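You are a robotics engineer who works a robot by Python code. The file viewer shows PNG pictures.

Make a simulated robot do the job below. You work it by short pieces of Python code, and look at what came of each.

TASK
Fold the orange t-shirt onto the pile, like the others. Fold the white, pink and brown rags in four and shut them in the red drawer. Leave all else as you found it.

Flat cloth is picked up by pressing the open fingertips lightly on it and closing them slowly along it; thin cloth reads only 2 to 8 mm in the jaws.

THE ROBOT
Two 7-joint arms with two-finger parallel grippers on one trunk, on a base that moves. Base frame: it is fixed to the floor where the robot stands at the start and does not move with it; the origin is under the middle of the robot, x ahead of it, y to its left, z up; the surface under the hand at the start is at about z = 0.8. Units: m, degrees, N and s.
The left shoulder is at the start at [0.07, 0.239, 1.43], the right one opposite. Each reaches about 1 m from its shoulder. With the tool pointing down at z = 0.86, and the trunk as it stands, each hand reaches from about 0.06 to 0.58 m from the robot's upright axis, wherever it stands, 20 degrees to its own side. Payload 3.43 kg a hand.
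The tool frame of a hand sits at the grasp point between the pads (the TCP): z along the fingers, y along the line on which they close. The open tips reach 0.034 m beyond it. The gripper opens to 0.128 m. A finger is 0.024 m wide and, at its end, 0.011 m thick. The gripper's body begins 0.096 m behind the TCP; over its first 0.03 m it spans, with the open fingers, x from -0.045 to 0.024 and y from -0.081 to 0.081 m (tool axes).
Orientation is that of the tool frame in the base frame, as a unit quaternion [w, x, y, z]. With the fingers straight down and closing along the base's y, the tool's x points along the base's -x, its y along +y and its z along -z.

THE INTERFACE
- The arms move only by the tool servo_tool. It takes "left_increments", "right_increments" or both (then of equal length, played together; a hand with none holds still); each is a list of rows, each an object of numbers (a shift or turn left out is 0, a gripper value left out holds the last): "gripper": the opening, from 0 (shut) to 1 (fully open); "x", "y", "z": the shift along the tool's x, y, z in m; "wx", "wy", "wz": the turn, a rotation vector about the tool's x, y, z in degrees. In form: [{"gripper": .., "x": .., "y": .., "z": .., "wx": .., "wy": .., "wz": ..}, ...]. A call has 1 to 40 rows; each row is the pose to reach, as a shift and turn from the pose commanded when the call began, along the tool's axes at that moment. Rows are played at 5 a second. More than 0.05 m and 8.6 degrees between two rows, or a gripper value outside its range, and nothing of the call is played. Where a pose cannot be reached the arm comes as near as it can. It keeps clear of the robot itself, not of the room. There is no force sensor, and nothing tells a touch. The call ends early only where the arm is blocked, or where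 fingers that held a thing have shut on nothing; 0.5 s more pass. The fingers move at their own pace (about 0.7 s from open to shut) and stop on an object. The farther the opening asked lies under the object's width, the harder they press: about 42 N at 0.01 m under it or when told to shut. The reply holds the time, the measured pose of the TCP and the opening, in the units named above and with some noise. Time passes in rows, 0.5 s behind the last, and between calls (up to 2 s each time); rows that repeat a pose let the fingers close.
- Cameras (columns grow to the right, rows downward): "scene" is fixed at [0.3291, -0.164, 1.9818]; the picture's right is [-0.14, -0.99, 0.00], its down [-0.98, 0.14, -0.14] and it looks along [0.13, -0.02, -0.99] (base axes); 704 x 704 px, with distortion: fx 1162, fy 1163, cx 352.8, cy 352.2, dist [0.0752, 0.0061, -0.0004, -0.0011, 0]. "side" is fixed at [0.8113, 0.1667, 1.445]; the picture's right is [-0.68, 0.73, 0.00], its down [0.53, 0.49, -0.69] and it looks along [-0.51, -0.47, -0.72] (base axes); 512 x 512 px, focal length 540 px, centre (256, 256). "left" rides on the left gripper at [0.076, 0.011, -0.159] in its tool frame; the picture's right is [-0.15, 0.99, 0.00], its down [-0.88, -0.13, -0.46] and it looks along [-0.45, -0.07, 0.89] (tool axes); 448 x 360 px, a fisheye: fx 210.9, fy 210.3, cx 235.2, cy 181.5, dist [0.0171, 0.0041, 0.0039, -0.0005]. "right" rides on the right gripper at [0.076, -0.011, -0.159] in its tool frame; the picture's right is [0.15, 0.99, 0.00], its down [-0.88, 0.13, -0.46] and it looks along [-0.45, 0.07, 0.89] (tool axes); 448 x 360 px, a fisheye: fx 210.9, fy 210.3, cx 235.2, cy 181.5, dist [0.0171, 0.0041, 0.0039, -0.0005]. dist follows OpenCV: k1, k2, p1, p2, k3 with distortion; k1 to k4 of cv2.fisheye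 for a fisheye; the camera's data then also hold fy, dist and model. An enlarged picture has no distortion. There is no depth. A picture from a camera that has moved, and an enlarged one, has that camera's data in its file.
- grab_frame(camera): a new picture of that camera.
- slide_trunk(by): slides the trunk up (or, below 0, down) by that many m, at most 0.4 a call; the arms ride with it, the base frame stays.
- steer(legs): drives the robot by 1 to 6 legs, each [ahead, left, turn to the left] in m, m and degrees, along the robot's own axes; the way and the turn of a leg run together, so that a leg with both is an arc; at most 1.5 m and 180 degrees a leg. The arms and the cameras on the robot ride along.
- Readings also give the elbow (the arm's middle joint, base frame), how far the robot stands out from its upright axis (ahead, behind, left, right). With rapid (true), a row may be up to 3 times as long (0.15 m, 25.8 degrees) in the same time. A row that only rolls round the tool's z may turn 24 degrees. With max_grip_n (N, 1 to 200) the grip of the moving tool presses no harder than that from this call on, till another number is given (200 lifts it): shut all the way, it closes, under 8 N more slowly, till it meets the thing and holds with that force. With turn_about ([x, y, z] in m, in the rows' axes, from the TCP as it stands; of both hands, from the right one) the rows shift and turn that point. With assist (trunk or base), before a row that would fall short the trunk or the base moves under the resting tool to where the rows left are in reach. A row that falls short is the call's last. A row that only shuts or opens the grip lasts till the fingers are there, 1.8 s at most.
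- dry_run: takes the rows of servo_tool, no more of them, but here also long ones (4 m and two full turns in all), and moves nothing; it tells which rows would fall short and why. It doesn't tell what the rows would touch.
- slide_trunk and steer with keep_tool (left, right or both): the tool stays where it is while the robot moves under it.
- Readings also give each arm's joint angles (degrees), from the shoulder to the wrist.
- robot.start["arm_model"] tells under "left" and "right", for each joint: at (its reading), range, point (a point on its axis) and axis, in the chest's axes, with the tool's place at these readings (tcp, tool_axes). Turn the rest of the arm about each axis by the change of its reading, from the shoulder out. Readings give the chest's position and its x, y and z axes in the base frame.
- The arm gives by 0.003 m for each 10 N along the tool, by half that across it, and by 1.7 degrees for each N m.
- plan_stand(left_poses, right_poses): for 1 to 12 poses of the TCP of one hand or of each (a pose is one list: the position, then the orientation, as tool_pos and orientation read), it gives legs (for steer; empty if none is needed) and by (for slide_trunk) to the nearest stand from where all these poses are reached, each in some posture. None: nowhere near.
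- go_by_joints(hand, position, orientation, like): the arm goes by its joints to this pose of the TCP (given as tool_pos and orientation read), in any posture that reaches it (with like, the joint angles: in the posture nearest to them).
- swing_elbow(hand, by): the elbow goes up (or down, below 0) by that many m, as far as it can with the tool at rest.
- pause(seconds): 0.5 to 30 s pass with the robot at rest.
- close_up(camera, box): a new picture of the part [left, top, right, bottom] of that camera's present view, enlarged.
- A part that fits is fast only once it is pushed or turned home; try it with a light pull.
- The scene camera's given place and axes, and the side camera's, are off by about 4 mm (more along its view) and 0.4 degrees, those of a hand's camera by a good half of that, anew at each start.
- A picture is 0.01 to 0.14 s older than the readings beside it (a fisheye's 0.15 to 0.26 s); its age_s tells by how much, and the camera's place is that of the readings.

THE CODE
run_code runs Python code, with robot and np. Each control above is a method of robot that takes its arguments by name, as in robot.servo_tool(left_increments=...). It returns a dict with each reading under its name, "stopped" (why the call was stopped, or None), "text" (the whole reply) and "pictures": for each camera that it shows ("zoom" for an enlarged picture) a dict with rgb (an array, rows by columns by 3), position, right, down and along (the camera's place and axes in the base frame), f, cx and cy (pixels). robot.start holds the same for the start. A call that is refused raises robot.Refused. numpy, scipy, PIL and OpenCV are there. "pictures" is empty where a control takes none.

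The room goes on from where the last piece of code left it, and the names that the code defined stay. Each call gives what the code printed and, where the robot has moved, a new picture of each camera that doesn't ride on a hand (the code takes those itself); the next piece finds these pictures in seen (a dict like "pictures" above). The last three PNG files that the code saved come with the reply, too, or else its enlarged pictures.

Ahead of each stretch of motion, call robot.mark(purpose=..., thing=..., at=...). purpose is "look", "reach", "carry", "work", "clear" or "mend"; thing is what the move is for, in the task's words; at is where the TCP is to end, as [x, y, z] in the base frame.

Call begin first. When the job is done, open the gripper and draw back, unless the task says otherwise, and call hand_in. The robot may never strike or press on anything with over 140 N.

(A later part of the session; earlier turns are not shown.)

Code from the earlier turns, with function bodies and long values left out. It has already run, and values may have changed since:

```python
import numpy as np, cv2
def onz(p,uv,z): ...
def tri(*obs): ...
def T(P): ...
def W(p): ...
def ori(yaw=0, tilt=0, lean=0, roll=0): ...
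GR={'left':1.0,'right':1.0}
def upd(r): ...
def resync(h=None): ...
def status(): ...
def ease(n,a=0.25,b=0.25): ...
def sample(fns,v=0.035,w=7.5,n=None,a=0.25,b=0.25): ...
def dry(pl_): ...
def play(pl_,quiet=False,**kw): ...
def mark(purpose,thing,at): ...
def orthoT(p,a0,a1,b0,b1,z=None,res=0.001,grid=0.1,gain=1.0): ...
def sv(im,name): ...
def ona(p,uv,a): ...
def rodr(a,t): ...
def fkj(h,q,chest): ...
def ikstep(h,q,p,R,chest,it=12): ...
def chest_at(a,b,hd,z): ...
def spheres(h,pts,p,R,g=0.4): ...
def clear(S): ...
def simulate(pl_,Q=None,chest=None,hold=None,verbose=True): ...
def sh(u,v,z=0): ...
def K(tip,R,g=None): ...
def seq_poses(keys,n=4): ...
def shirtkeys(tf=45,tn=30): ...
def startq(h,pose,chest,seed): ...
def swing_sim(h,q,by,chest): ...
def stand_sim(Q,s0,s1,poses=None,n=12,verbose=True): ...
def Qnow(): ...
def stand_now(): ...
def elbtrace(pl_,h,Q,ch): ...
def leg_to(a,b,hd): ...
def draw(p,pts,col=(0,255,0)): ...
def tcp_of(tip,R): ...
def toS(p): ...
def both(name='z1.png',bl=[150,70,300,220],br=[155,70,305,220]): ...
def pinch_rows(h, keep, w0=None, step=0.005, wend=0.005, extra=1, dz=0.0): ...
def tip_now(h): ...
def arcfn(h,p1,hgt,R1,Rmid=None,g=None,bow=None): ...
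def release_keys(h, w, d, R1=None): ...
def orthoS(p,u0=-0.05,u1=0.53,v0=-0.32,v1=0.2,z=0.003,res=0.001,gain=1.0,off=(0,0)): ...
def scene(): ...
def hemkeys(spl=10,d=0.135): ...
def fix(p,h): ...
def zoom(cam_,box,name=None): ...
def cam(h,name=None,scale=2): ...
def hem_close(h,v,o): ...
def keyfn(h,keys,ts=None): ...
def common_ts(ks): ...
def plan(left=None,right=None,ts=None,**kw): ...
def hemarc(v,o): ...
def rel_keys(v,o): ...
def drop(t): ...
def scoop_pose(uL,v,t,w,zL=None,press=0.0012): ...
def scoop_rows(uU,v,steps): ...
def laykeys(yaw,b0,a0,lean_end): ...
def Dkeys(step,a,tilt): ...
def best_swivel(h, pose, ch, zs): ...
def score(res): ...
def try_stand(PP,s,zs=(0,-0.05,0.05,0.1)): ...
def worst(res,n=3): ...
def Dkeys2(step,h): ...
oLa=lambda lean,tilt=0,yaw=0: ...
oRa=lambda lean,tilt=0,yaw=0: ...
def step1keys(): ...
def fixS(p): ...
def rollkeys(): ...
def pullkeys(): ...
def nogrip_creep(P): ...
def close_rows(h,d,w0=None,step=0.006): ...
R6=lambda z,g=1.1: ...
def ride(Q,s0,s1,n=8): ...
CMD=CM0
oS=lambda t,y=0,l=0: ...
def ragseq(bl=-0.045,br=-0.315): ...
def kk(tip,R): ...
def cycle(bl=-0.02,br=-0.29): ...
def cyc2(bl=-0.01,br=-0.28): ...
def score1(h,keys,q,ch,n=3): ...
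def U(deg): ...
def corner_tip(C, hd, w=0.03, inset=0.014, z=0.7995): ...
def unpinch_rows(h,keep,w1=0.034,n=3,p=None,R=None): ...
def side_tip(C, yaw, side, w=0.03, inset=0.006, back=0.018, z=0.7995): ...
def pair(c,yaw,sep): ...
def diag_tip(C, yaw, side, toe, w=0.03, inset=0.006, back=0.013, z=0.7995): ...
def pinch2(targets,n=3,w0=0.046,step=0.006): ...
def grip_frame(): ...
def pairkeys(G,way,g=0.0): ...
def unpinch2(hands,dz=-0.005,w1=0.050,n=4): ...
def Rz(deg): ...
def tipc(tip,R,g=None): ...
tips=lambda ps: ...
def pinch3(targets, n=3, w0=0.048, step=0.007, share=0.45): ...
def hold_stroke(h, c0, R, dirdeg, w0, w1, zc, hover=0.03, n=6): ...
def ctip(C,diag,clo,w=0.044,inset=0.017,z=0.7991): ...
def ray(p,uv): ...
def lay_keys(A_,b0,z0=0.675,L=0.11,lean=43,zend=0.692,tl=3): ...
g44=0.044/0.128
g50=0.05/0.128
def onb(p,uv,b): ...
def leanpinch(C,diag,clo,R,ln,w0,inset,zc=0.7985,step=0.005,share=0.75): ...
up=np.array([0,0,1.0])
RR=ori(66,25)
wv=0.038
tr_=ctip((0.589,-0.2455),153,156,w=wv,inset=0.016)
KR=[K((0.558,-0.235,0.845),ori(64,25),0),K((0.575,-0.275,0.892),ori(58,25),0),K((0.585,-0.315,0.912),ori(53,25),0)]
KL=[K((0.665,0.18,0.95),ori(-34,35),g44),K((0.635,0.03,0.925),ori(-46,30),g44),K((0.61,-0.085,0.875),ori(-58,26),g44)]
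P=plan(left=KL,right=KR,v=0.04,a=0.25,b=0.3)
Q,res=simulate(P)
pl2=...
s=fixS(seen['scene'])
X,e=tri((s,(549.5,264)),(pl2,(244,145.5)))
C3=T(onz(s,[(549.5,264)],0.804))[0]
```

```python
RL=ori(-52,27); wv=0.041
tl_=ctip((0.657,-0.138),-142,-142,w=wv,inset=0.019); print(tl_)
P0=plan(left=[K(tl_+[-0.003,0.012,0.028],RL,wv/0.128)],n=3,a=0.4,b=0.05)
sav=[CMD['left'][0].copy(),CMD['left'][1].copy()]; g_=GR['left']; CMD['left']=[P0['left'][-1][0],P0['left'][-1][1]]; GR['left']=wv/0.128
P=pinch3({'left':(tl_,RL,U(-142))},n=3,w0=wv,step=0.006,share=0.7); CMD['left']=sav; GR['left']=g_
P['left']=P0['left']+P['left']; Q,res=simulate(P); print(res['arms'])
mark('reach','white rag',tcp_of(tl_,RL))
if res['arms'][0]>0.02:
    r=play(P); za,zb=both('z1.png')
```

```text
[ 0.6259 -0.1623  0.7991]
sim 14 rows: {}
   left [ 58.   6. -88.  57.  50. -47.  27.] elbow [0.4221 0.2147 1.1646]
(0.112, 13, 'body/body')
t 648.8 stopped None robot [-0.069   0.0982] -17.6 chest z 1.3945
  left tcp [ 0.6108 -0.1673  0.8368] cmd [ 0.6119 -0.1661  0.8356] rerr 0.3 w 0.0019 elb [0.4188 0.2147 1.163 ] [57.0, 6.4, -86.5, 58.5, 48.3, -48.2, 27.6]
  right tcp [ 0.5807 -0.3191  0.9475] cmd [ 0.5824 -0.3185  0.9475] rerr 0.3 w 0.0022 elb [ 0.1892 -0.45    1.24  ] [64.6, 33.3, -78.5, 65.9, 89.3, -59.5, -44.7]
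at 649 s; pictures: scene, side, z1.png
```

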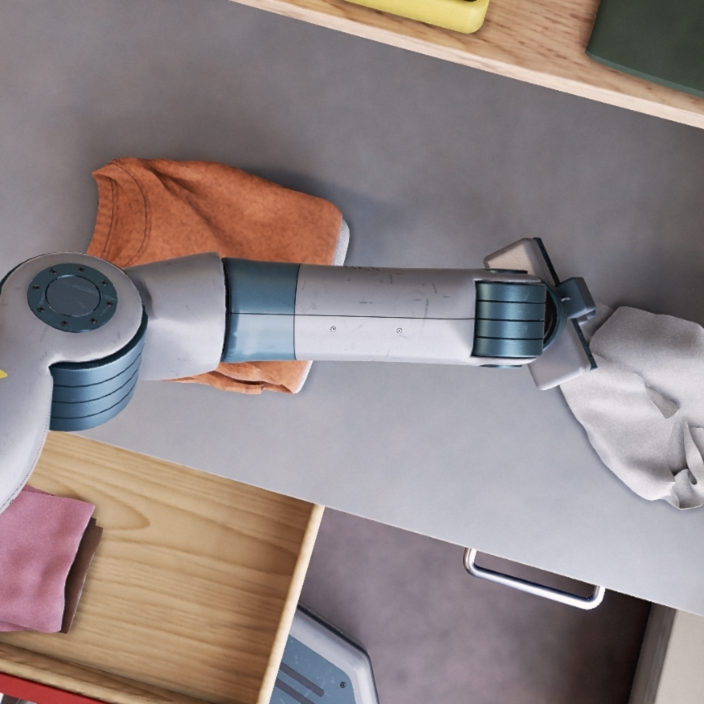

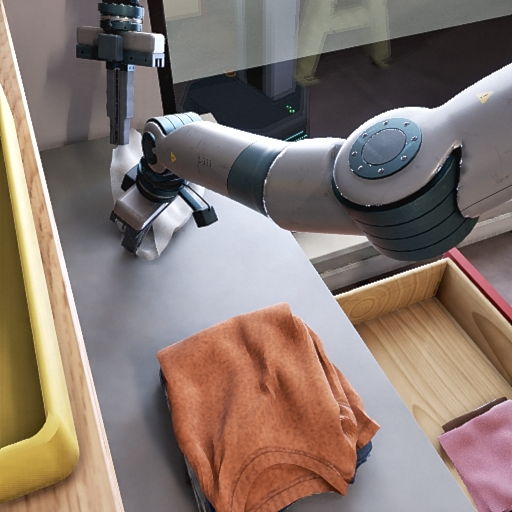

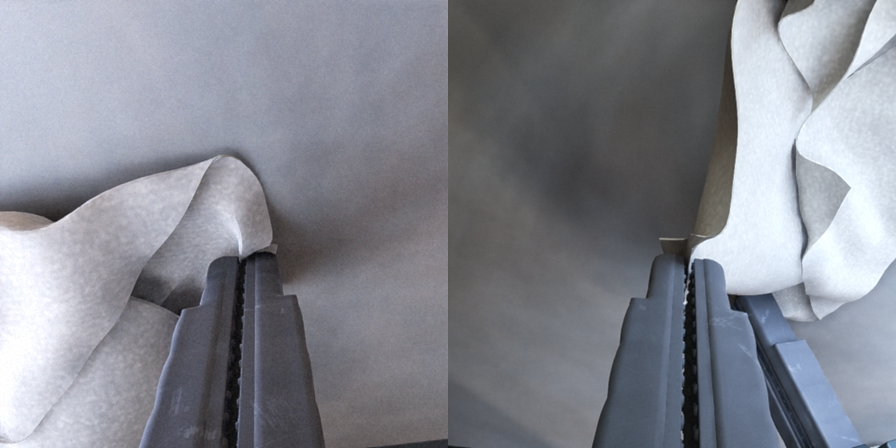

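```python
G=dict(y=0.0,R={'left':ori(-46,27),'right':ori(48,25)})
sp=0.208
ks=pairkeys(G,[((0.625,-0.205,0.97),0,16,0.2),((0.655,-0.19,1.055),0,32,sp)])
ks['left']=[K((0.618,-0.15,0.865),ori(-50,28),0)]+ks['left']; ks['right']=[K((0.595,-0.315,0.925),ori(51,26),0)]+ks['right']
P=plan(**ks,v=0.032,a=0.25,b=0.35); Q,res=simulate(P); print({k:v for k,v in res.items() if k in('arms','left pile','left shelf','right shelf','right wall','right glass')})
if res['arms'][0]>0.03 and min(res['left shelf'][0],res['right shelf'][0])>0.03 and res['right wall'][0]>0.025:
    mark('work','white rag',T(P['right'][-1][0]))
    r=play(P); pl2=cam('left','l.png'); p=cam('right','r.png'); z=zoom('side',[20,40,280,300],'z1.png')
```

```text
sim 11 rows: {'right glass': (0.049, 10, 'up')}
   left [ 68.  24. -87. 105.  15. -76.  53.] elbow [0.4722 0.3365 1.2416]
   right [ 64.  42. -73.  87.  68. -36. -26.] elbow [ 0.1438 -0.4906  1.2533]
{'left pile': (0.103, 0, 'cam'), 'left shelf': (0.076, 10, 'body'), 'right shelf': (0.068, 7, 'body'), 'right wall': (0.059, 3, 'fore'), 'right glass': (0.049, 10, 'up'), 'arms': (0.112, 1, 'body/body')}
t 651.7 stopped None robot [-0.0689  0.0982] -17.6 chest z 1.394
  left tcp [ 0.6321 -0.0824  1.0846] cmd [ 0.633  -0.0819  1.0829] rerr 0.2 w 0.0019 elb [0.4718 0.3338 1.245 ] [68.2, 24.1, -87.7, 105.2, 15.7, -77.0, 53.8]
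  right tcp [ 0.6322 -0.2983  1.0839] cmd [ 0.6337 -0.2973  1.0835] rerr 0.3 w 0.0022 elb [ 0.1422 -0.4918  1.254 ] [64.1, 41.9, -73.4, 88.3, 66.8, -36.1, -25.0]
at 654 s; pictures: scene, side, l.png, r.png, z1.png
```

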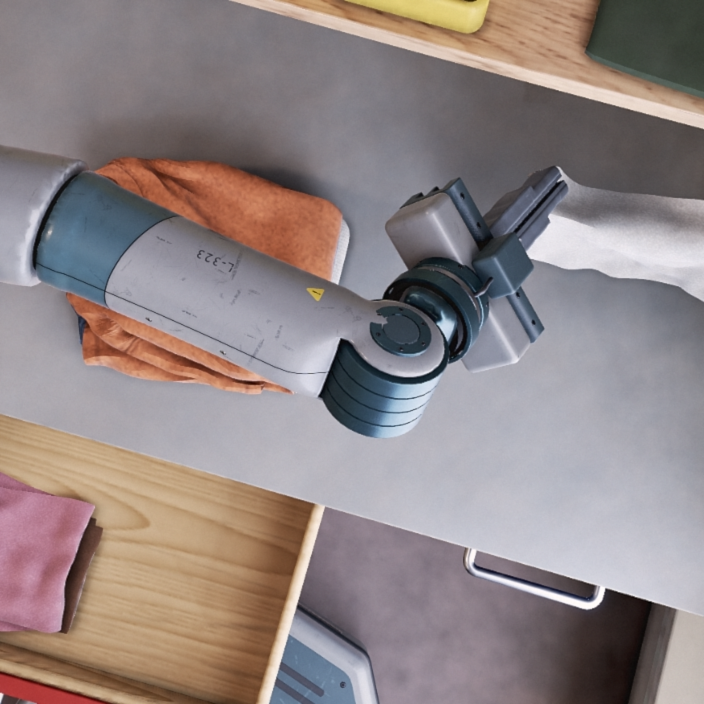

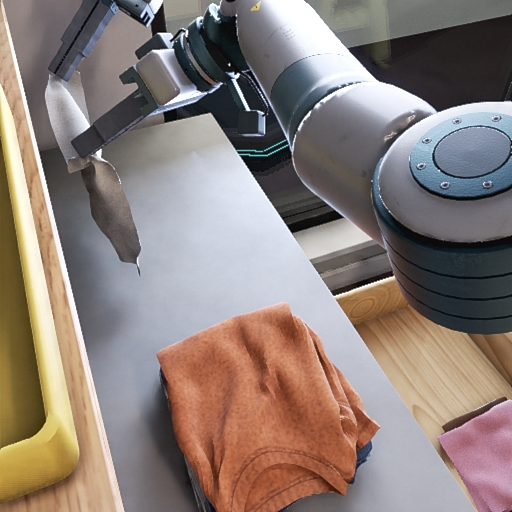

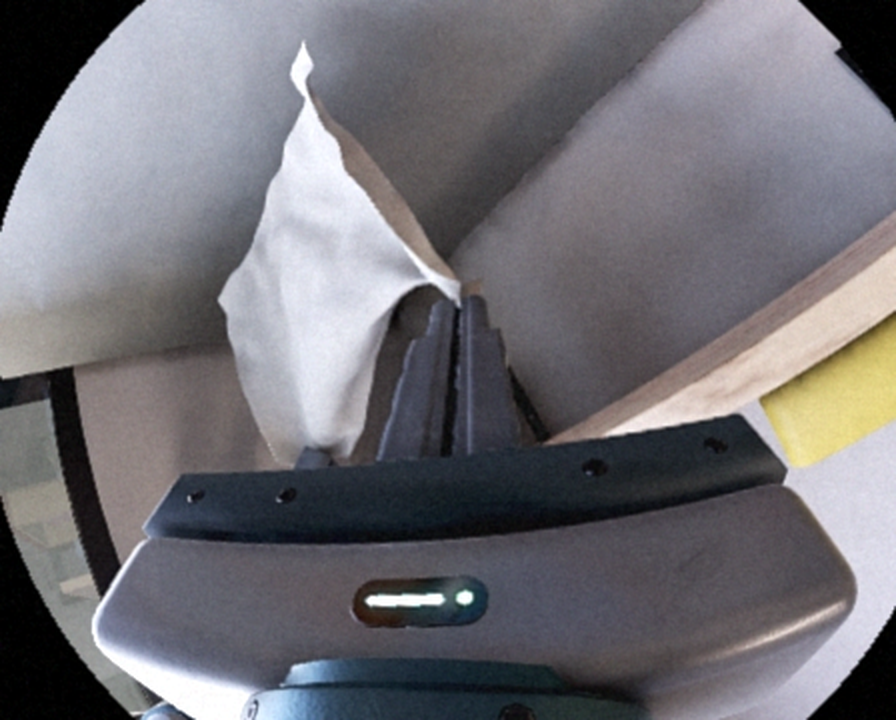

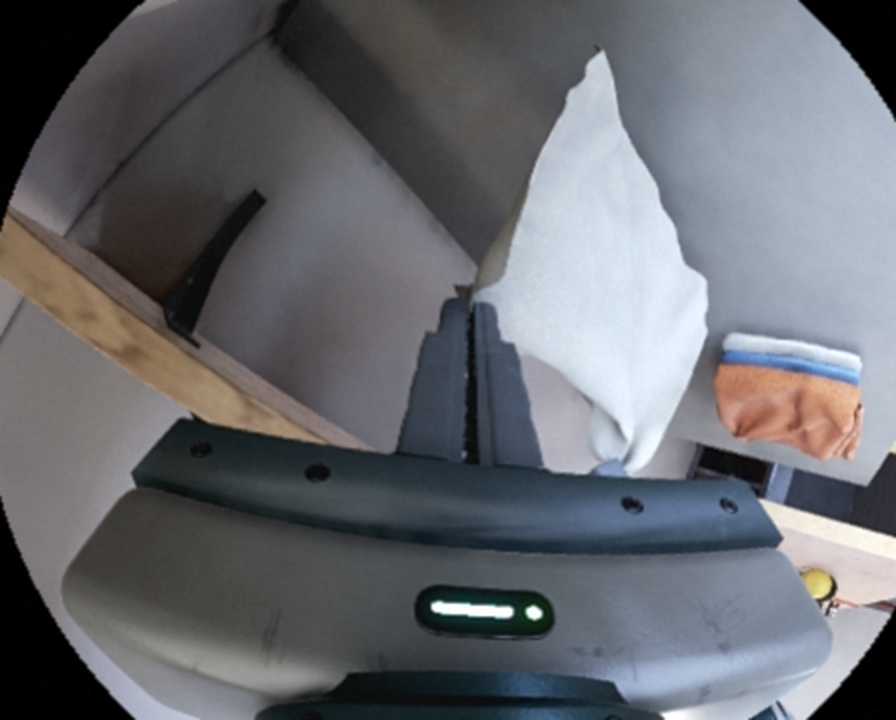

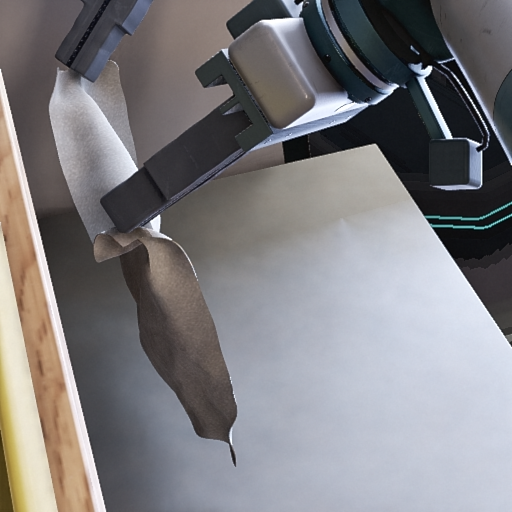

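```python
X1,e=tri((pl2,(151.5,21)),(p,(354,141)),(z,(235,466))); print(T(X1),e)
X2,e=tri((pl2,(109.5,150)),(p,(299,22.5))); print(T(X2),e, np.linalg.norm(X1-X2))
print(tip_now('left'),tip_now('right'))
za=zoom('left',[120,100,270,250]); zb=zoom('right',[220,120,370,270]); sv(np.hstack([za['rgb'],zb['rgb']]),'z1.png'); zs=zoom('scene',[504,130,704,330],'z2.png')
```

```text
[ 0.6283 -0.0701  0.8445] [0.0063539842807784665, 0.005293100543110706, 0.004867363100983758]
[ 0.6337 -0.3348  0.8631] [0.0031252578449034196, 0.003125257844903568] 0.2653633597691691
[ 0.655 -0.086  1.055] [ 0.655 -0.294  1.055]
at 654 s; pictures: z1.png, z2.png
```

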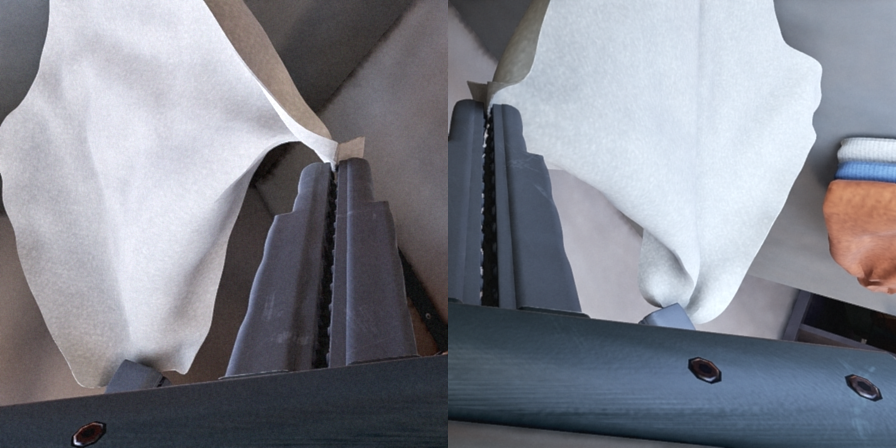

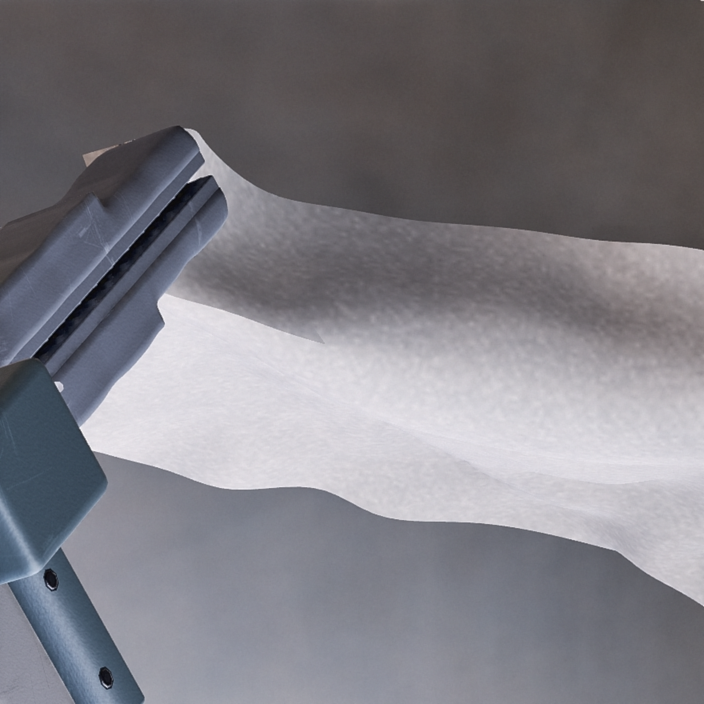

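```python
sp=0.214
way2=[((0.682,-0.183,1.022),0,36,sp),((0.638,-0.18,0.999),0,36,sp),((0.585,-0.178,0.979),0,32,sp),((0.515,-0.176,0.925),0,23,sp),((0.44,-0.175,0.862),0,12,sp)]
P=plan(**pairkeys(G,way2),v=0.026,a=0.15,b=0.25); Q,res=simulate(P); print({k:v for k,v in res.items() if k in('arms','left pile','left shelf','right shelf','right wall','right glass')})
if res['left pile'][0]>0.02 and min(res['left shelf'][0],res['right shelf'][0])>0.03 and res['right glass'][0]>-0.005:
    r=play(P); pl2=cam('left','l.png'); p=cam('right','r.png'); s=fixS(scene())
    sv(np.hstack([orthoT(pl2,0.35,0.72,-0.37,0.02,z=0.803,res=0.001,grid=0.05),orthoT(p,0.35,0.72,-0.37,0.02,z=0.803,res=0.001,grid=0.05),orthoT(s,0.35,0.72,-0.37,0.02,z=0.803,res=0.001,grid=0.05)]),'o.png')
```

```text
sim 18 rows: {'right glass': (0.025, 17, 'up')}
   left [ 48.  22. -93. 112.  11. -80.  65.] elbow [0.4006 0.3417 1.1196]
   right [ 47.  52. -78. 102.  59. -39. -16.] elbow [ 0.0363 -0.5155  1.2024]
{'left pile': (0.098, 17, 'body'), 'left shelf': (0.057, 2, 'body'), 'right shelf': (0.053, 2, 'body'), 'right wall': (0.08, 0, 'fore'), 'right glass': (0.025, 17, 'up'), 'arms': (0.131, 0, 'body/body')}
t 658.1 stopped None robot [-0.0689  0.0982] -17.6 chest z 1.3939
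  left tcp [ 0.4275 -0.064   0.8964] cmd [ 0.4288 -0.0639  0.8957] rerr 0.3 w 0.0019 elb [0.3986 0.3383 1.121 ] [48.4, 21.6, -93.2, 112.3, 11.1, -80.8, 65.5]
  right tcp [ 0.428  -0.2856  0.896 ] cmd [ 0.4297 -0.2853  0.8961] rerr 0.2 w 0.0022 elb [ 0.0342 -0.5148  1.198 ] [46.0, 51.8, -76.6, 102.5, 58.5, -40.3, -15.5]
at 658 s; pictures: scene, side, l.png, r.png, o.png
```

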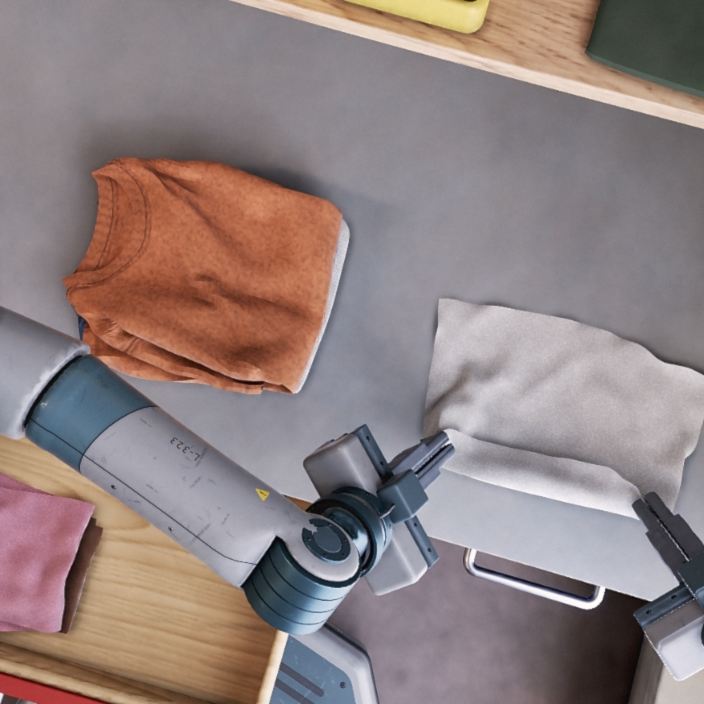

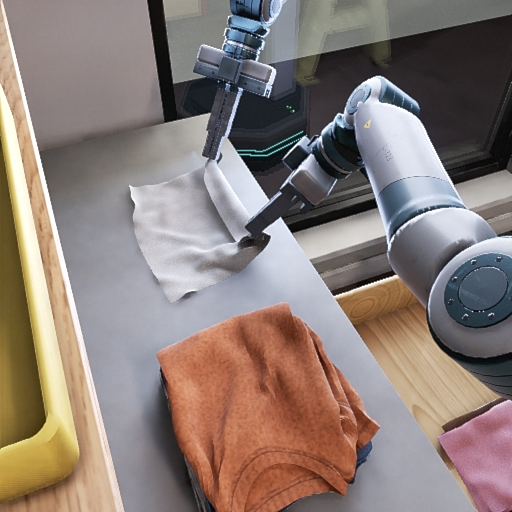

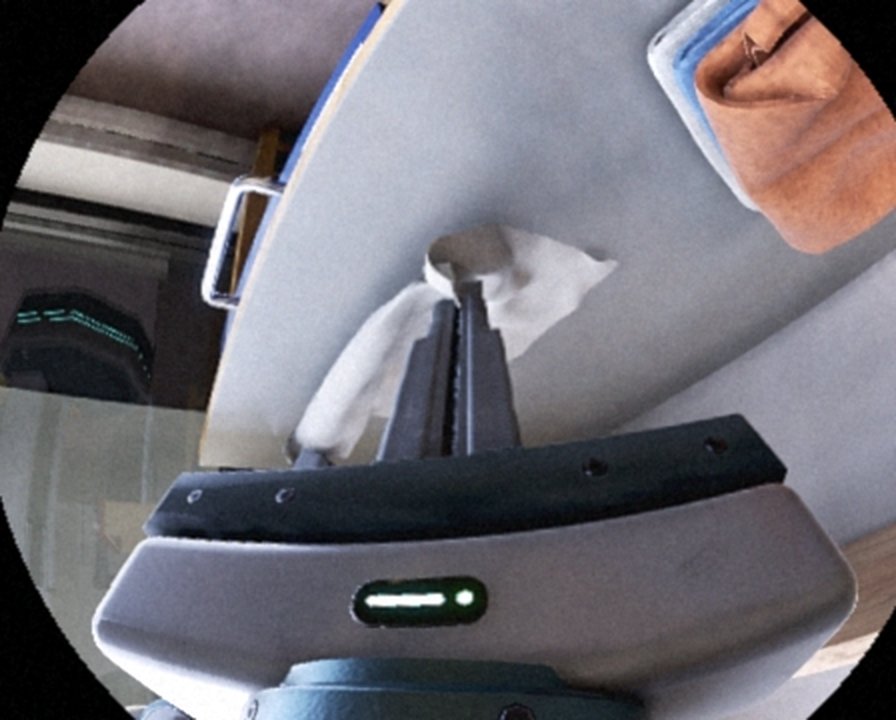

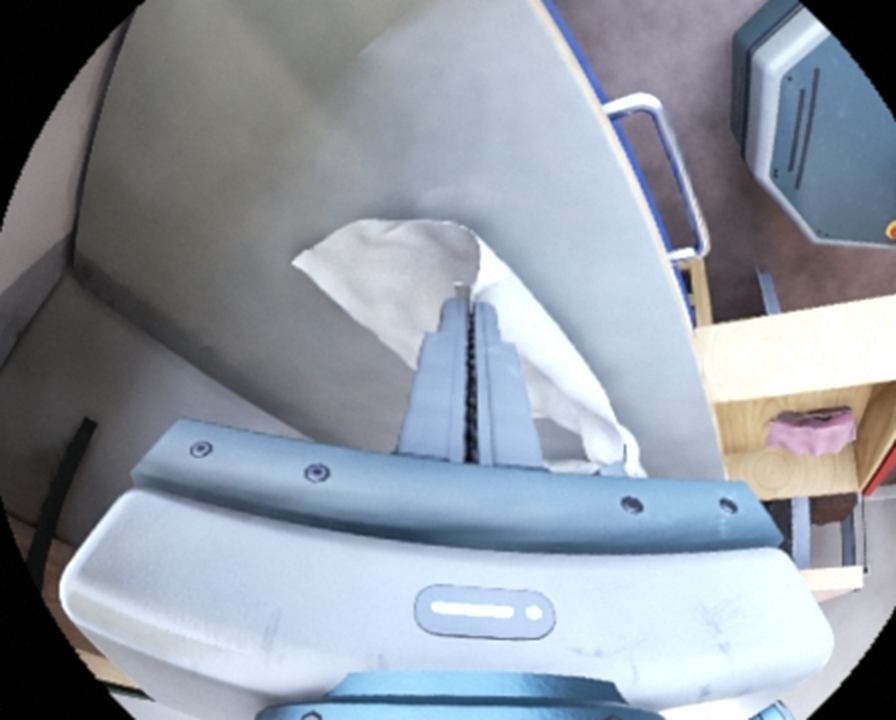

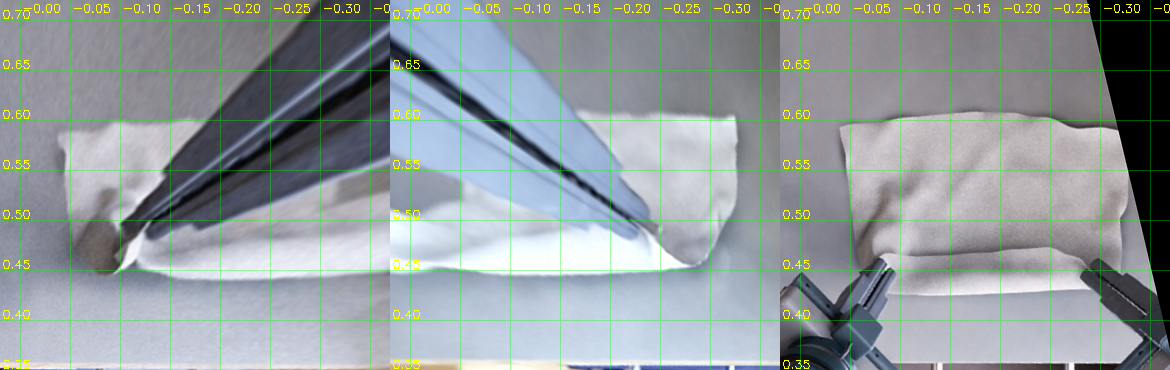

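```python
way3=[((0.485,-0.18,0.858),0,14,sp),((0.54,-0.186,0.842),0,13,sp),((0.576,-0.19,0.82),0,8,sp),((0.562,-0.19,0.8042),0,0,sp)]
P=plan(**pairkeys(G,way3),v=0.018,a=0.2,b=0.4); Q,res=simulate(P); print(res['left pile'],res['right wall'])
r=play(P); pl2=cam('left','l.png'); p=cam('right','r.png'); s=fixS(scene())
sv(np.hstack([orthoT(pl2,0.40,0.68,-0.36,-0.01,z=0.805,res=0.0008,grid=0.05),orthoT(p,0.40,0.68,-0.36,-0.01,z=0.805,res=0.0008,grid=0.05),orthoT(s,0.40,0.68,-0.36,-0.01,z=0.805,res=0.0008,grid=0.05)]),'o.png')
```

```text
sim 16 rows: {'right glass': (0.027, 0, 'up')}
   left [ 55.  20. -91.  83.  38. -55.  48.] elbow [0.4281 0.3187 1.1568]
   right [ 56.  30. -79.  60.  85. -50. -43.] elbow [ 0.1785 -0.4218  1.182 ]
(0.05, 15, 'cam') (0.087, 12, 'fore')
t 661.7 stopped None robot [-0.0689  0.0982] -17.6 chest z 1.3933
  left tcp [ 0.5573 -0.0789  0.8409] cmd [ 0.5581 -0.0789  0.8395] rerr 0.1 w 0.0019 elb [0.426  0.3187 1.155 ] [54.8, 20.1, -89.9, 84.2, 36.6, -55.8, 48.6]
  right tcp [ 0.5581 -0.3003  0.84  ] cmd [ 0.5591 -0.3003  0.8397] rerr 0.4 w 0.0022 elb [ 0.176  -0.4252  1.181 ] [55.6, 30.4, -78.5, 62.0, 83.5, -50.1, -41.6]
at 662 s; pictures: scene, side, l.png, r.png, o.png
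```

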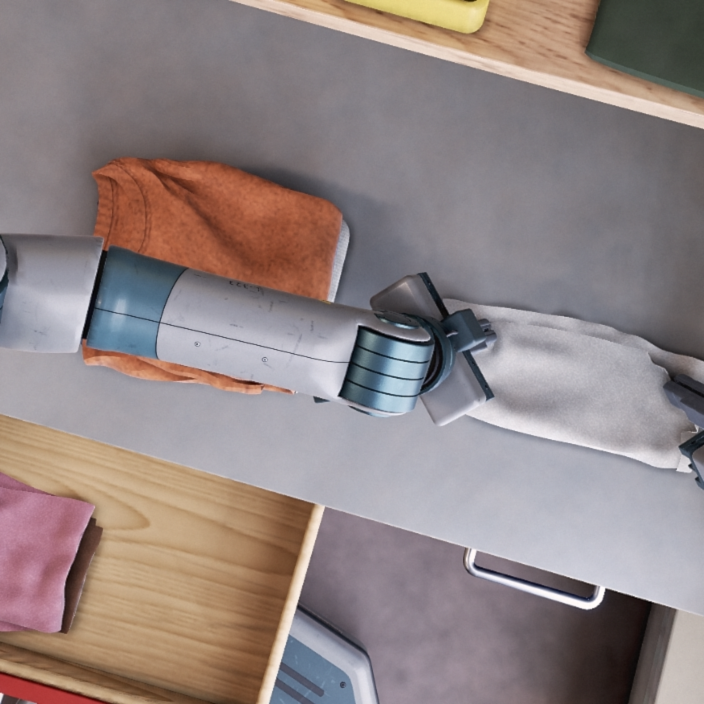

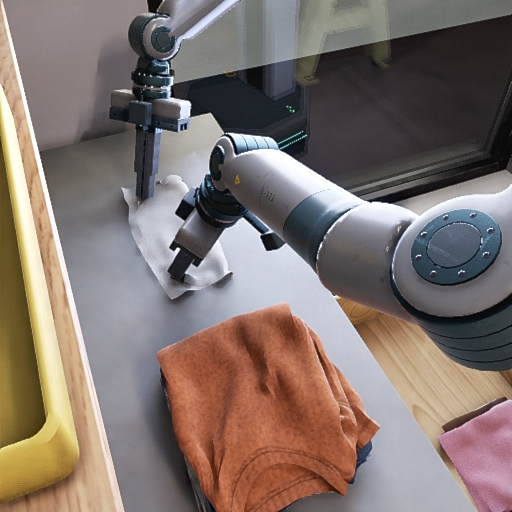

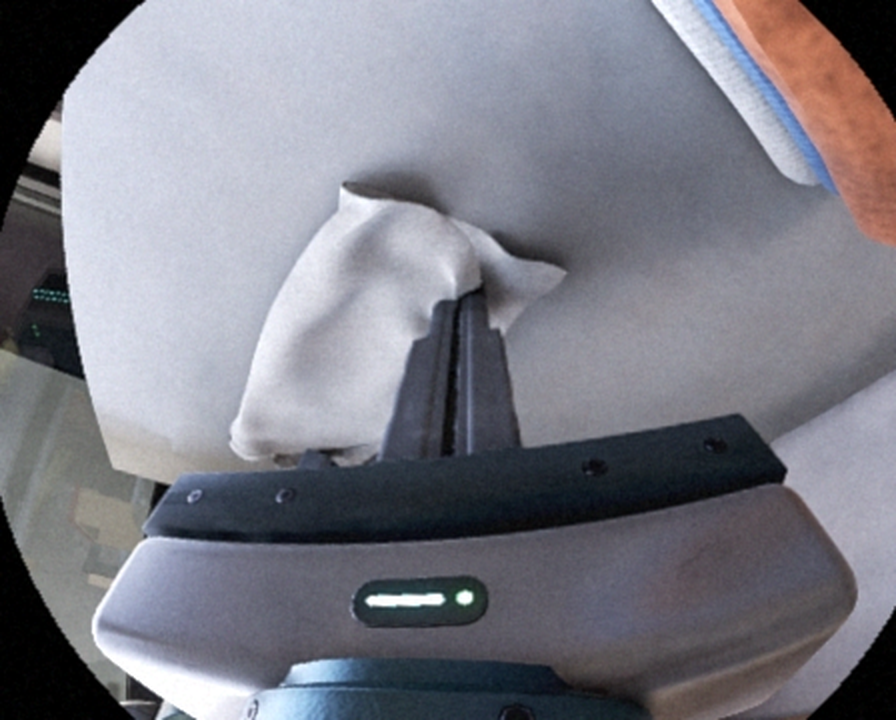

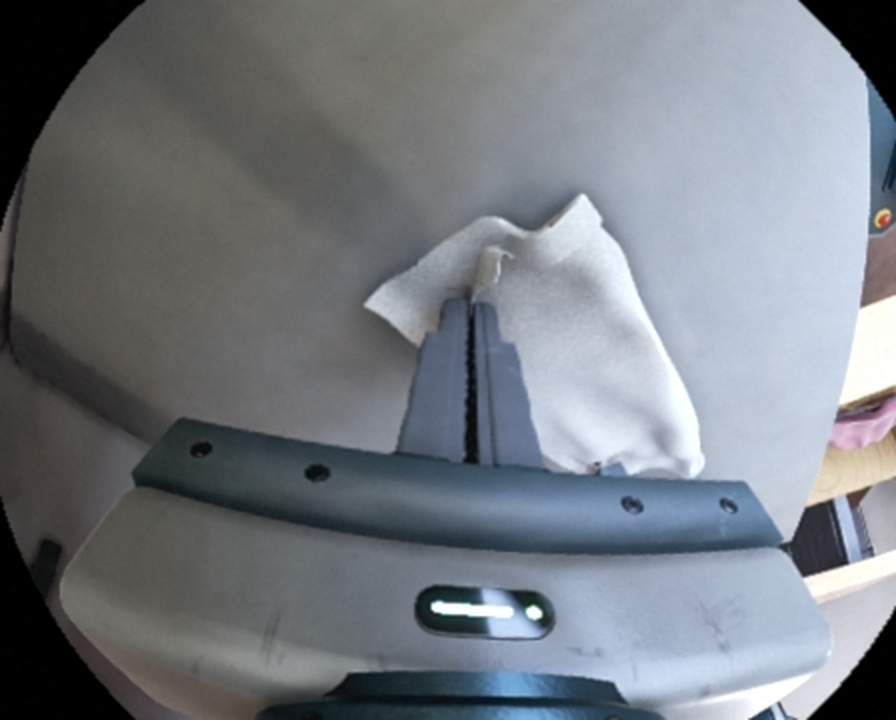

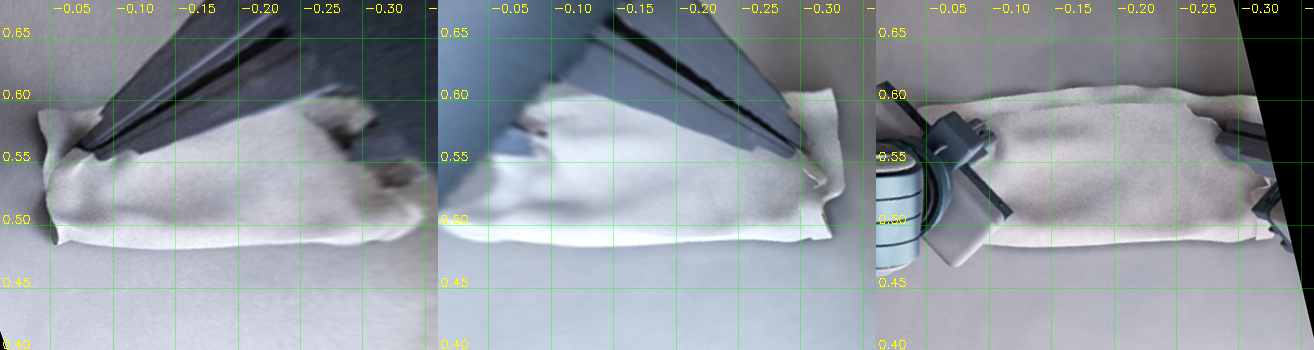

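```python
P={}
for h,R_,keep,zc in [('left',ori(-46,27,1.5),U(-136),0.7993),('right',ori(48,25,-1.5),U(138),0.8008)]:
    t=tip_now(h); t[2]=zc; p_=W(tcp_of(t,R_))
    rr=unpinch_rows(h,keep,0.048,5,p_,R_)
    gs=[0.0,0.0]+[x[2] for x in rr]; rr=[(p_,R_,0.0)]+rr+[(rr[-1][0]+up*0.0003,R_,None)]
    P[h]=[(q,Rr,g) for (q,Rr,_),g in zip(rr,gs)]
mark('clear','white rag',T(P['right'][-1][0])+[0,0,0.03])
r=play(P); za,zb=both('z1.png')
```

```text
t 663.4 stopped None robot [-0.069   0.0982] -17.6 chest z 1.394
  left tcp [ 0.5721 -0.0641  0.8374] cmd [ 0.5736 -0.064   0.8355] rerr 0.5 w 0.0481 elb [0.4294 0.3257 1.161 ] [55.5, 21.3, -90.9, 82.9, 37.3, -53.9, 47.4]
  right tcp [ 0.5736 -0.314   0.8383] cmd [ 0.5751 -0.3147  0.8371] rerr 0.4 w 0.0485 elb [ 0.1872 -0.4136  1.181 ] [56.0, 28.2, -77.2, 55.9, 85.3, -50.4, -46.8]
at 663 s; pictures: scene, side, z1.png
```

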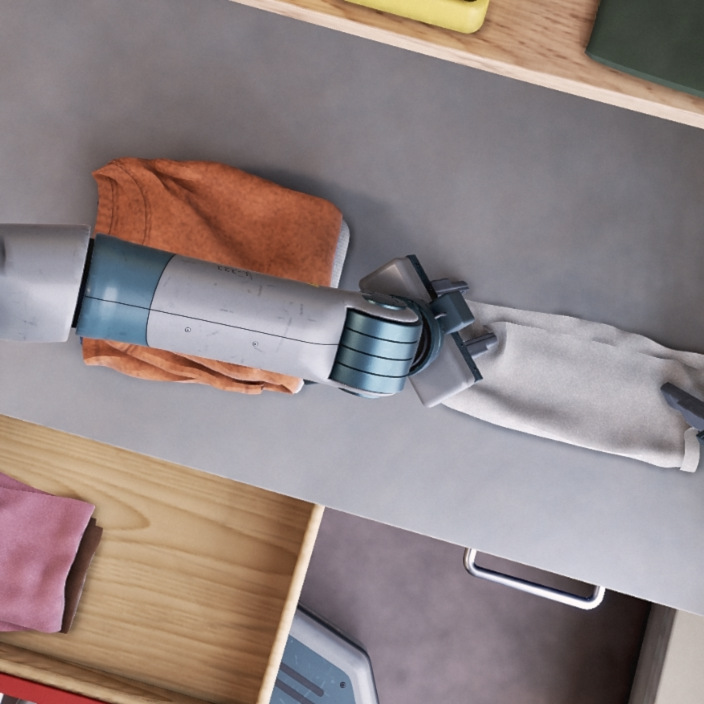

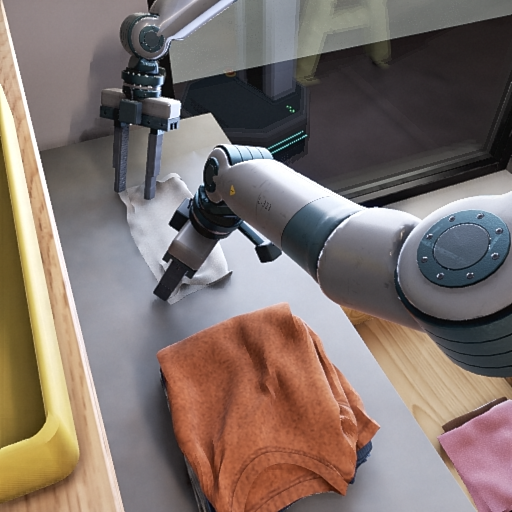

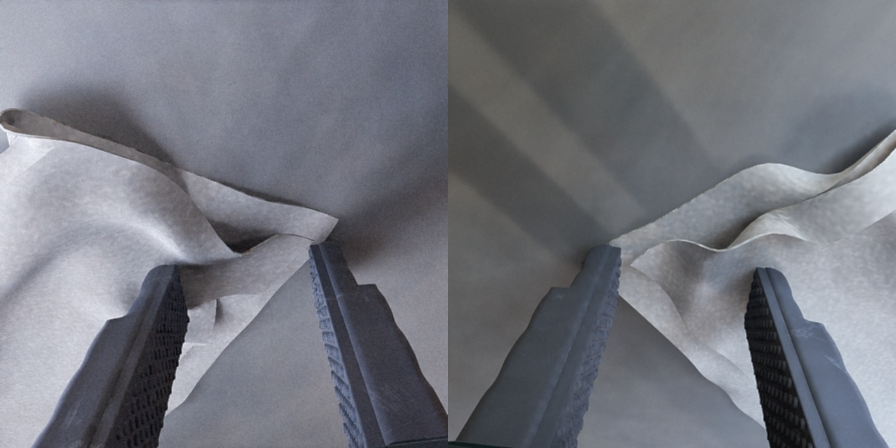

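```python
tL=tip_now('left'); tR=tip_now('right'); RLc=CMD['left'][1].copy(); RRc=CMD['right'][1].copy()
Rs=ori(0,10); g81=0.081/0.128
for rest,Rr in [((0.30,-0.27,0.84),ori(25,8)),((0.27,-0.24,0.83),ori(20,6)),((0.33,-0.33,0.85),ori(30,5,-8))]:
    KR=[K(tR+[0,0,0.03],RRc,g50),K((0.45,-0.31,0.86),ori(38,16),g50),K(rest,Rr,g50)]
    KL=[K(tL+[0,0,0.03],RLc,g50),K((0.555,-0.10,0.85),ori(-28,20),0.06/0.128),K((0.53,-0.17,0.85),Rs,g81)]
    P=plan(left=keyfn('left',KL,[0.18,0.6,1.0]),right=keyfn('right',KR,[0.18,0.6,1.0]),v=0.04)
    Q,res=simulate(P); print({k:v for k,v in res.items() if k in('arms','left pile','right wall','right glass')})
    k2=[K((0.53,-0.17,0.85),Rs),K((0.53,-0.185,0.80),Rs),K((0.53,-0.185,0.93),Rs),K((0.42,-0.10,0.96),ori(0,6,-22)),K((0.28,0.05,0.93),ori(0,4,-38)),K((0.25,0.07,0.86),ori(0,3,-43)),K((0.25,0.052,0.80),ori(0,3,-43)),K((0.25,0.12,0.75),ori(0,3,-43)),K((0.25,0.165,0.69),ori(0,3,-43))]
    Q2,res=simulate({'left':seq_poses(k2)},Q=Q); print({k:v for k,v in res.items() if k in('arms','left pile','left bench','left earm','left drawerR','left drawerF','left table')})
```

```text
sim 13 rows: {'left pile': (0.046, 0, 'cam'), 'right glass': (0.025, 12, 'up')}
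   left [ 58.  -2. -80.  61.  47. -82.  81.] elbow [0.4042 0.1548 1.1725]
   right [ 50.  52. -87. 116.  51. -69.  27.] elbow [ 0.0472 -0.5151  1.2107]
{'left pile': (0.046, 0, 'cam'), 'right wall': (0.077, 2, 'fore'), 'right glass': (0.025, 12, 'up'), 'arms': (0.106, 7, 'body/body')}
sim 32 rows: {'left ik': (-0.026, 15, ''), 'left lim': (4.758, 16, 'j4'), 'left earm': (0.04, 31, 'up'), 'left drawer': (0.046, 31, 'body'), 'left drawerF': (0.037, 31, 'cam')}
   left [  8.  53. -78. 103.  16. -10.  93.] elbow [0.2099 0.6037 1.1122]
{'left table': (0.061, 31, 'motor'), 'left pile': (0.136, 31, 'motor'), 'left bench': (0.065, 31, 'fore'), 'left earm': (0.04, 31, 'up'), 'left drawerF': (0.037, 31, 'cam'), 'left drawerR': (0.156, 23, 'body'), 'arms': (0.098, 3, 'cam/motor')}
sim 16 rows: {'left pile': (0.045, 0, 'cam'), 'right glass': (0.03, 12, 'up')}
   left [ 58.  -2. -80.  61.  47. -82.  81.] elbow [0.4043 0.1548 1.1726]
   right [ 47.  50. -88. 120.  46. -73.  38.] elbow [ 0.0474 -0.5048  1.1915]
{'left pile': (0.045, 0, 'cam'), 'right wall': (0.077, 3, 'fore'), 'right glass': (0.03, 12, 'up'), 'arms': (0.105, 9, 'body/body')}
sim 32 rows: {'left ik': (-0.026, 15, ''), 'left lim': (4.758, 16, 'j4'), 'left earm': (0.04, 31, 'up'), 'left drawer': (0.046, 31, 'body'), 'left drawerF': (0.037, 31, 'cam')}
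   left [  8.  53. -78. 103.  16. -10.  93.] elbow [0.2099 0.6036 1.1122]
{'left table': (0.061, 31, 'motor'), 'left pile': (0.136, 31, 'motor'), 'left bench': (0.065, 31, 'fore'), 'left earm': (0.04, 31, 'up'), 'left drawerF': (0.037, 31, 'cam'), 'left drawerR': (0.156, 23, 'body'), 'arms': (0.105, 3, 'cam/motor')}
sim 13 rows: {'left pile': (0.046, 0, 'cam'), 'right glass': (0.019, 12, 'up')}
   left [ 58.  -2. -80.  61.  47. -82.  81.] elbow [0.4042 0.1548 1.1725]
   right [ 54.  52. -89. 113.  49. -72.  20.] elbow [ 0.0546 -0.5208  1.228 ]
{'left pile': (0.046, 0, 'cam'), 'right wall': (0.077, 2, 'fore'), 'right glass': (0.019, 12, 'up'), 'arms': (0.105, 7, 'body/body')}
sim 32 rows: {'left ik': (-0.026, 15, ''), 'left lim': (4.758, 16, 'j4'), 'left earm': (0.04, 31, 'up'), 'left drawer': (0.046, 31, 'body'), 'left drawerF': (0.037, 31, 'cam')}
   left [  8.  53. -78. 103.  16. -10.  93.] elbow [0.2099 0.6037 1.1122]
{'left table': (0.061, 31, 'motor'), 'left pile': (0.136, 31, 'motor'), 'left bench': (0.065, 31, 'fore'), 'left earm': (0.04, 31, 'up'), 'left drawerF': (0.037, 31, 'cam'), 'left drawerR': (0.156, 23, 'body'), 'arms': (0.108, 3, 'cam/body')}
at 663 s; pictures: none, as the robot has not moved
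```

```python
KR=[K(tR+[0,0,0.03],RRc,g50),K((0.44,-0.295,0.855),ori(36,15),g50),K((0.28,-0.235,0.83),ori(22,6),g50)]
KL=[K(tL+[0,0,0.03],RLc,g50),K((0.555,-0.10,0.85),ori(-28,20),0.06/0.128),K((0.527,-0.172,0.848),Rs,g81)]
P=plan(left=keyfn('left',KL,[0.18,0.6,1.0]),right=keyfn('right',KR,[0.18,0.6,1.0]),v=0.04)
Q,res=simulate(P)
mark('reach','white rag',tcp_of((0.53,-0.185,0.798),Rs))
r=play(P); pl2=cam('left','l.png'); p=cam('right'); s=fixS(scene())
sv(np.hstack([orthoT(pl2,0.42,0.66,-0.36,-0.01,z=0.805,res=0.0006,grid=0.05),orthoT(s,0.42,0.66,-0.36,-0.01,z=0.805,res=0.0006,grid=0.05)]),'o.png'); z=zoom('side',[100,150,270,320],'z1.png')
```

```text
sim 13 rows: {'left pile': (0.046, 0, 'cam'), 'right glass': (0.035, 9, 'up')}
   left [ 58.  -2. -80.  61.  46. -82.  81.] elbow [0.4026 0.153  1.1712]
   right [ 49.  48. -89. 119.  47. -73.  36.] elbow [ 0.0583 -0.501   1.1916]
t 666.6 stopped None robot [-0.0689  0.0982] -17.6 chest z 1.3944
  left tcp [ 0.5312 -0.1721  0.8842] cmd [ 0.5319 -0.172   0.8834] rerr 0.3 w 0.0799 elb [0.4014 0.1533 1.171 ] [57.6, -2.2, -79.4, 61.7, 45.9, -82.6, 81.1]
  right tcp [ 0.2815 -0.2336  0.8651] cmd [ 0.2831 -0.2338  0.8645] rerr 0.4 w 0.0485 elb [ 0.059  -0.5016  1.191 ] [48.8, 48.2, -89.1, 119.2, 47.1, -73.1, 36.4]
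at 667 s; pictures: scene, side, l.png, o.png, z1.png
```

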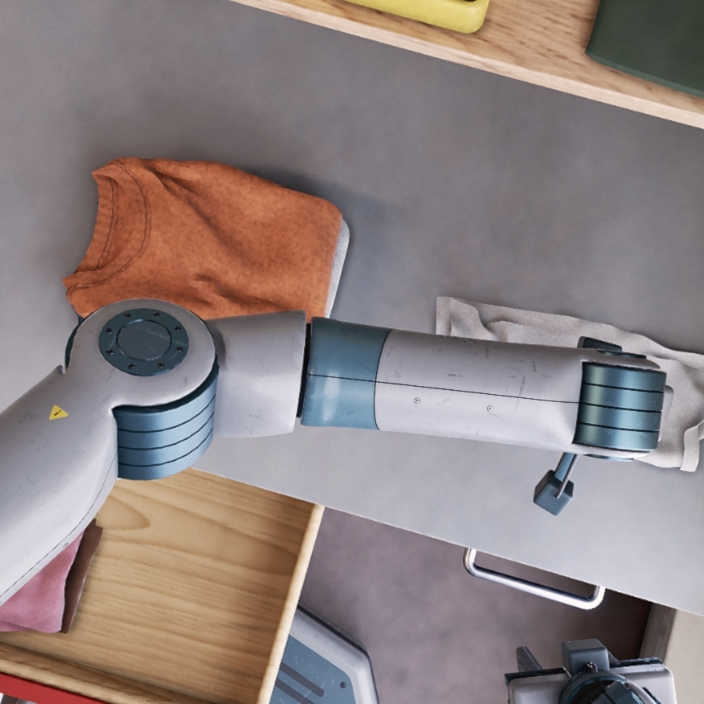

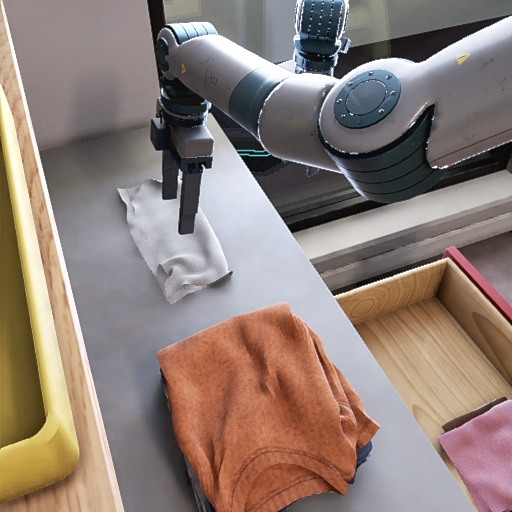

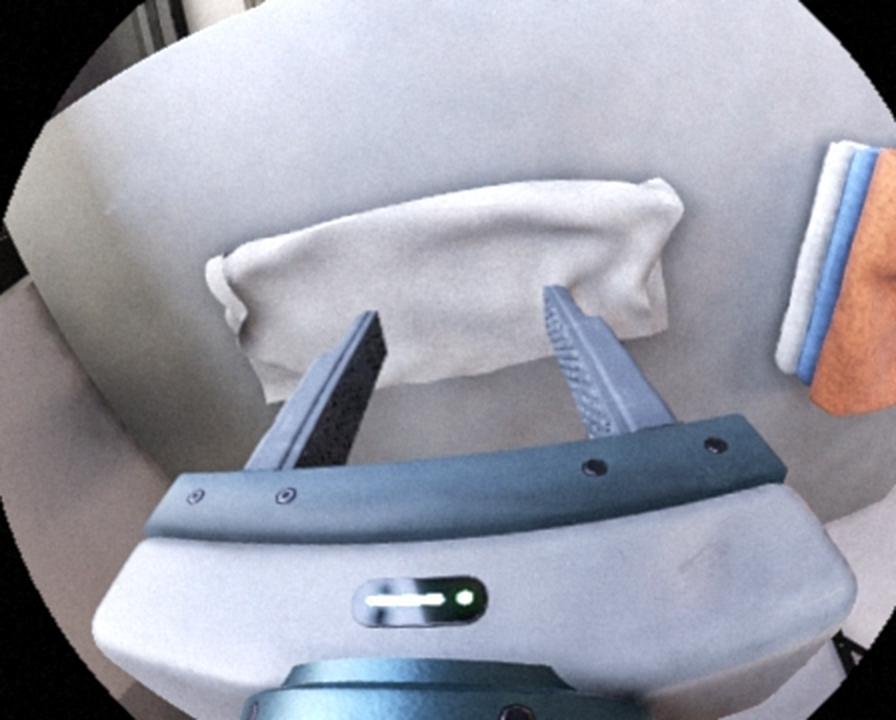

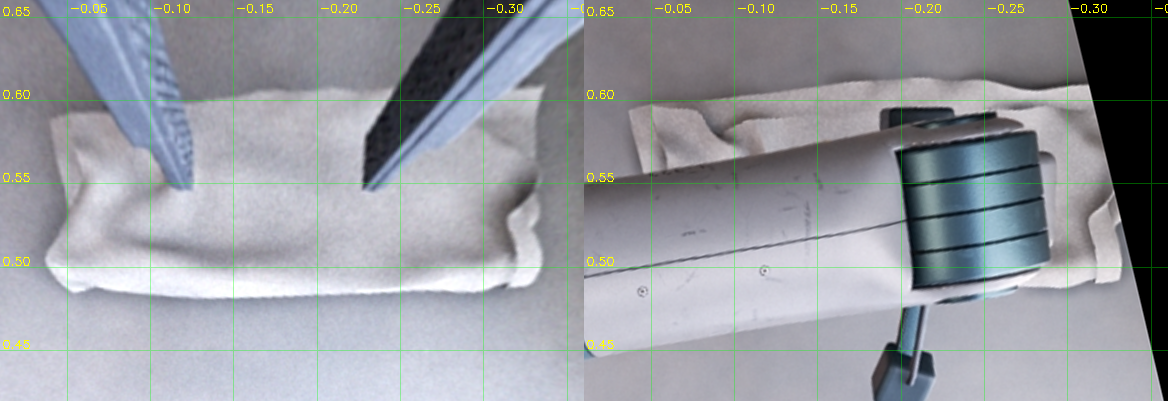

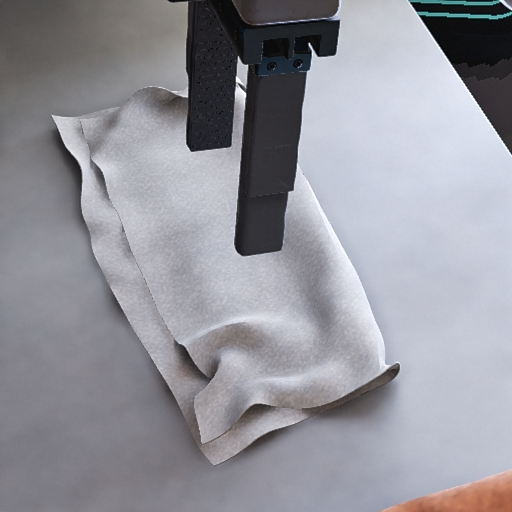

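```python
Rs=ori(1.5,10); w0=0.081; c_=np.array([0.530,-0.187,0.7972])
P=plan(left=[K(c_+[0,0.002,0.016],Rs,w0/0.128),K(c_,Rs,w0/0.128)],n=4,a=0.2,b=0.6)
p_=P['left'][-1][0]; ws=list(np.linspace(w0,0.008,19)[1:])+[0.0]
drift=W(U(1.5))*0.0003
P['left']+=[(p_+drift*(i+1),Rs,w/0.128) for i,w in enumerate([w0]+ws)]
P['left']+=[(P['left'][-1][0]+np.array([0,0,0.001]),Rs,0.0)]
Q,res=simulate(P)
r=play(P); pl2=cam('left','l.png'); zs=zoom('side',[100,150,270,320],'z2.png')
```

```text
sim 25 rows: {'left lim': (14.728, 23, 'j2')}
   left [ 56.  -8. -80.  46.  45. -74.  77.] elbow [0.3756 0.1155 1.1623]
t 692.5 stopped None robot [-0.069   0.0982] -17.6 chest z 1.3945
  left tcp [ 0.5392 -0.188   0.8368] cmd [ 0.5409 -0.1867  0.8336] rerr 0.4 w 0.0026 elb [0.3748 0.1173 1.161 ] [55.4, -7.9, -78.8, 47.1, 44.2, -74.9, 76.5]
  right tcp [ 0.2812 -0.2339  0.8654] cmd [ 0.2831 -0.2338  0.8645] rerr 0.4 w 0.0485 elb [ 0.059  -0.5016  1.191 ] [48.8, 48.1, -89.1, 119.0, 47.3, -73.1, 36.2]
at 693 s; pictures: scene, side, l.png, z2.png
```

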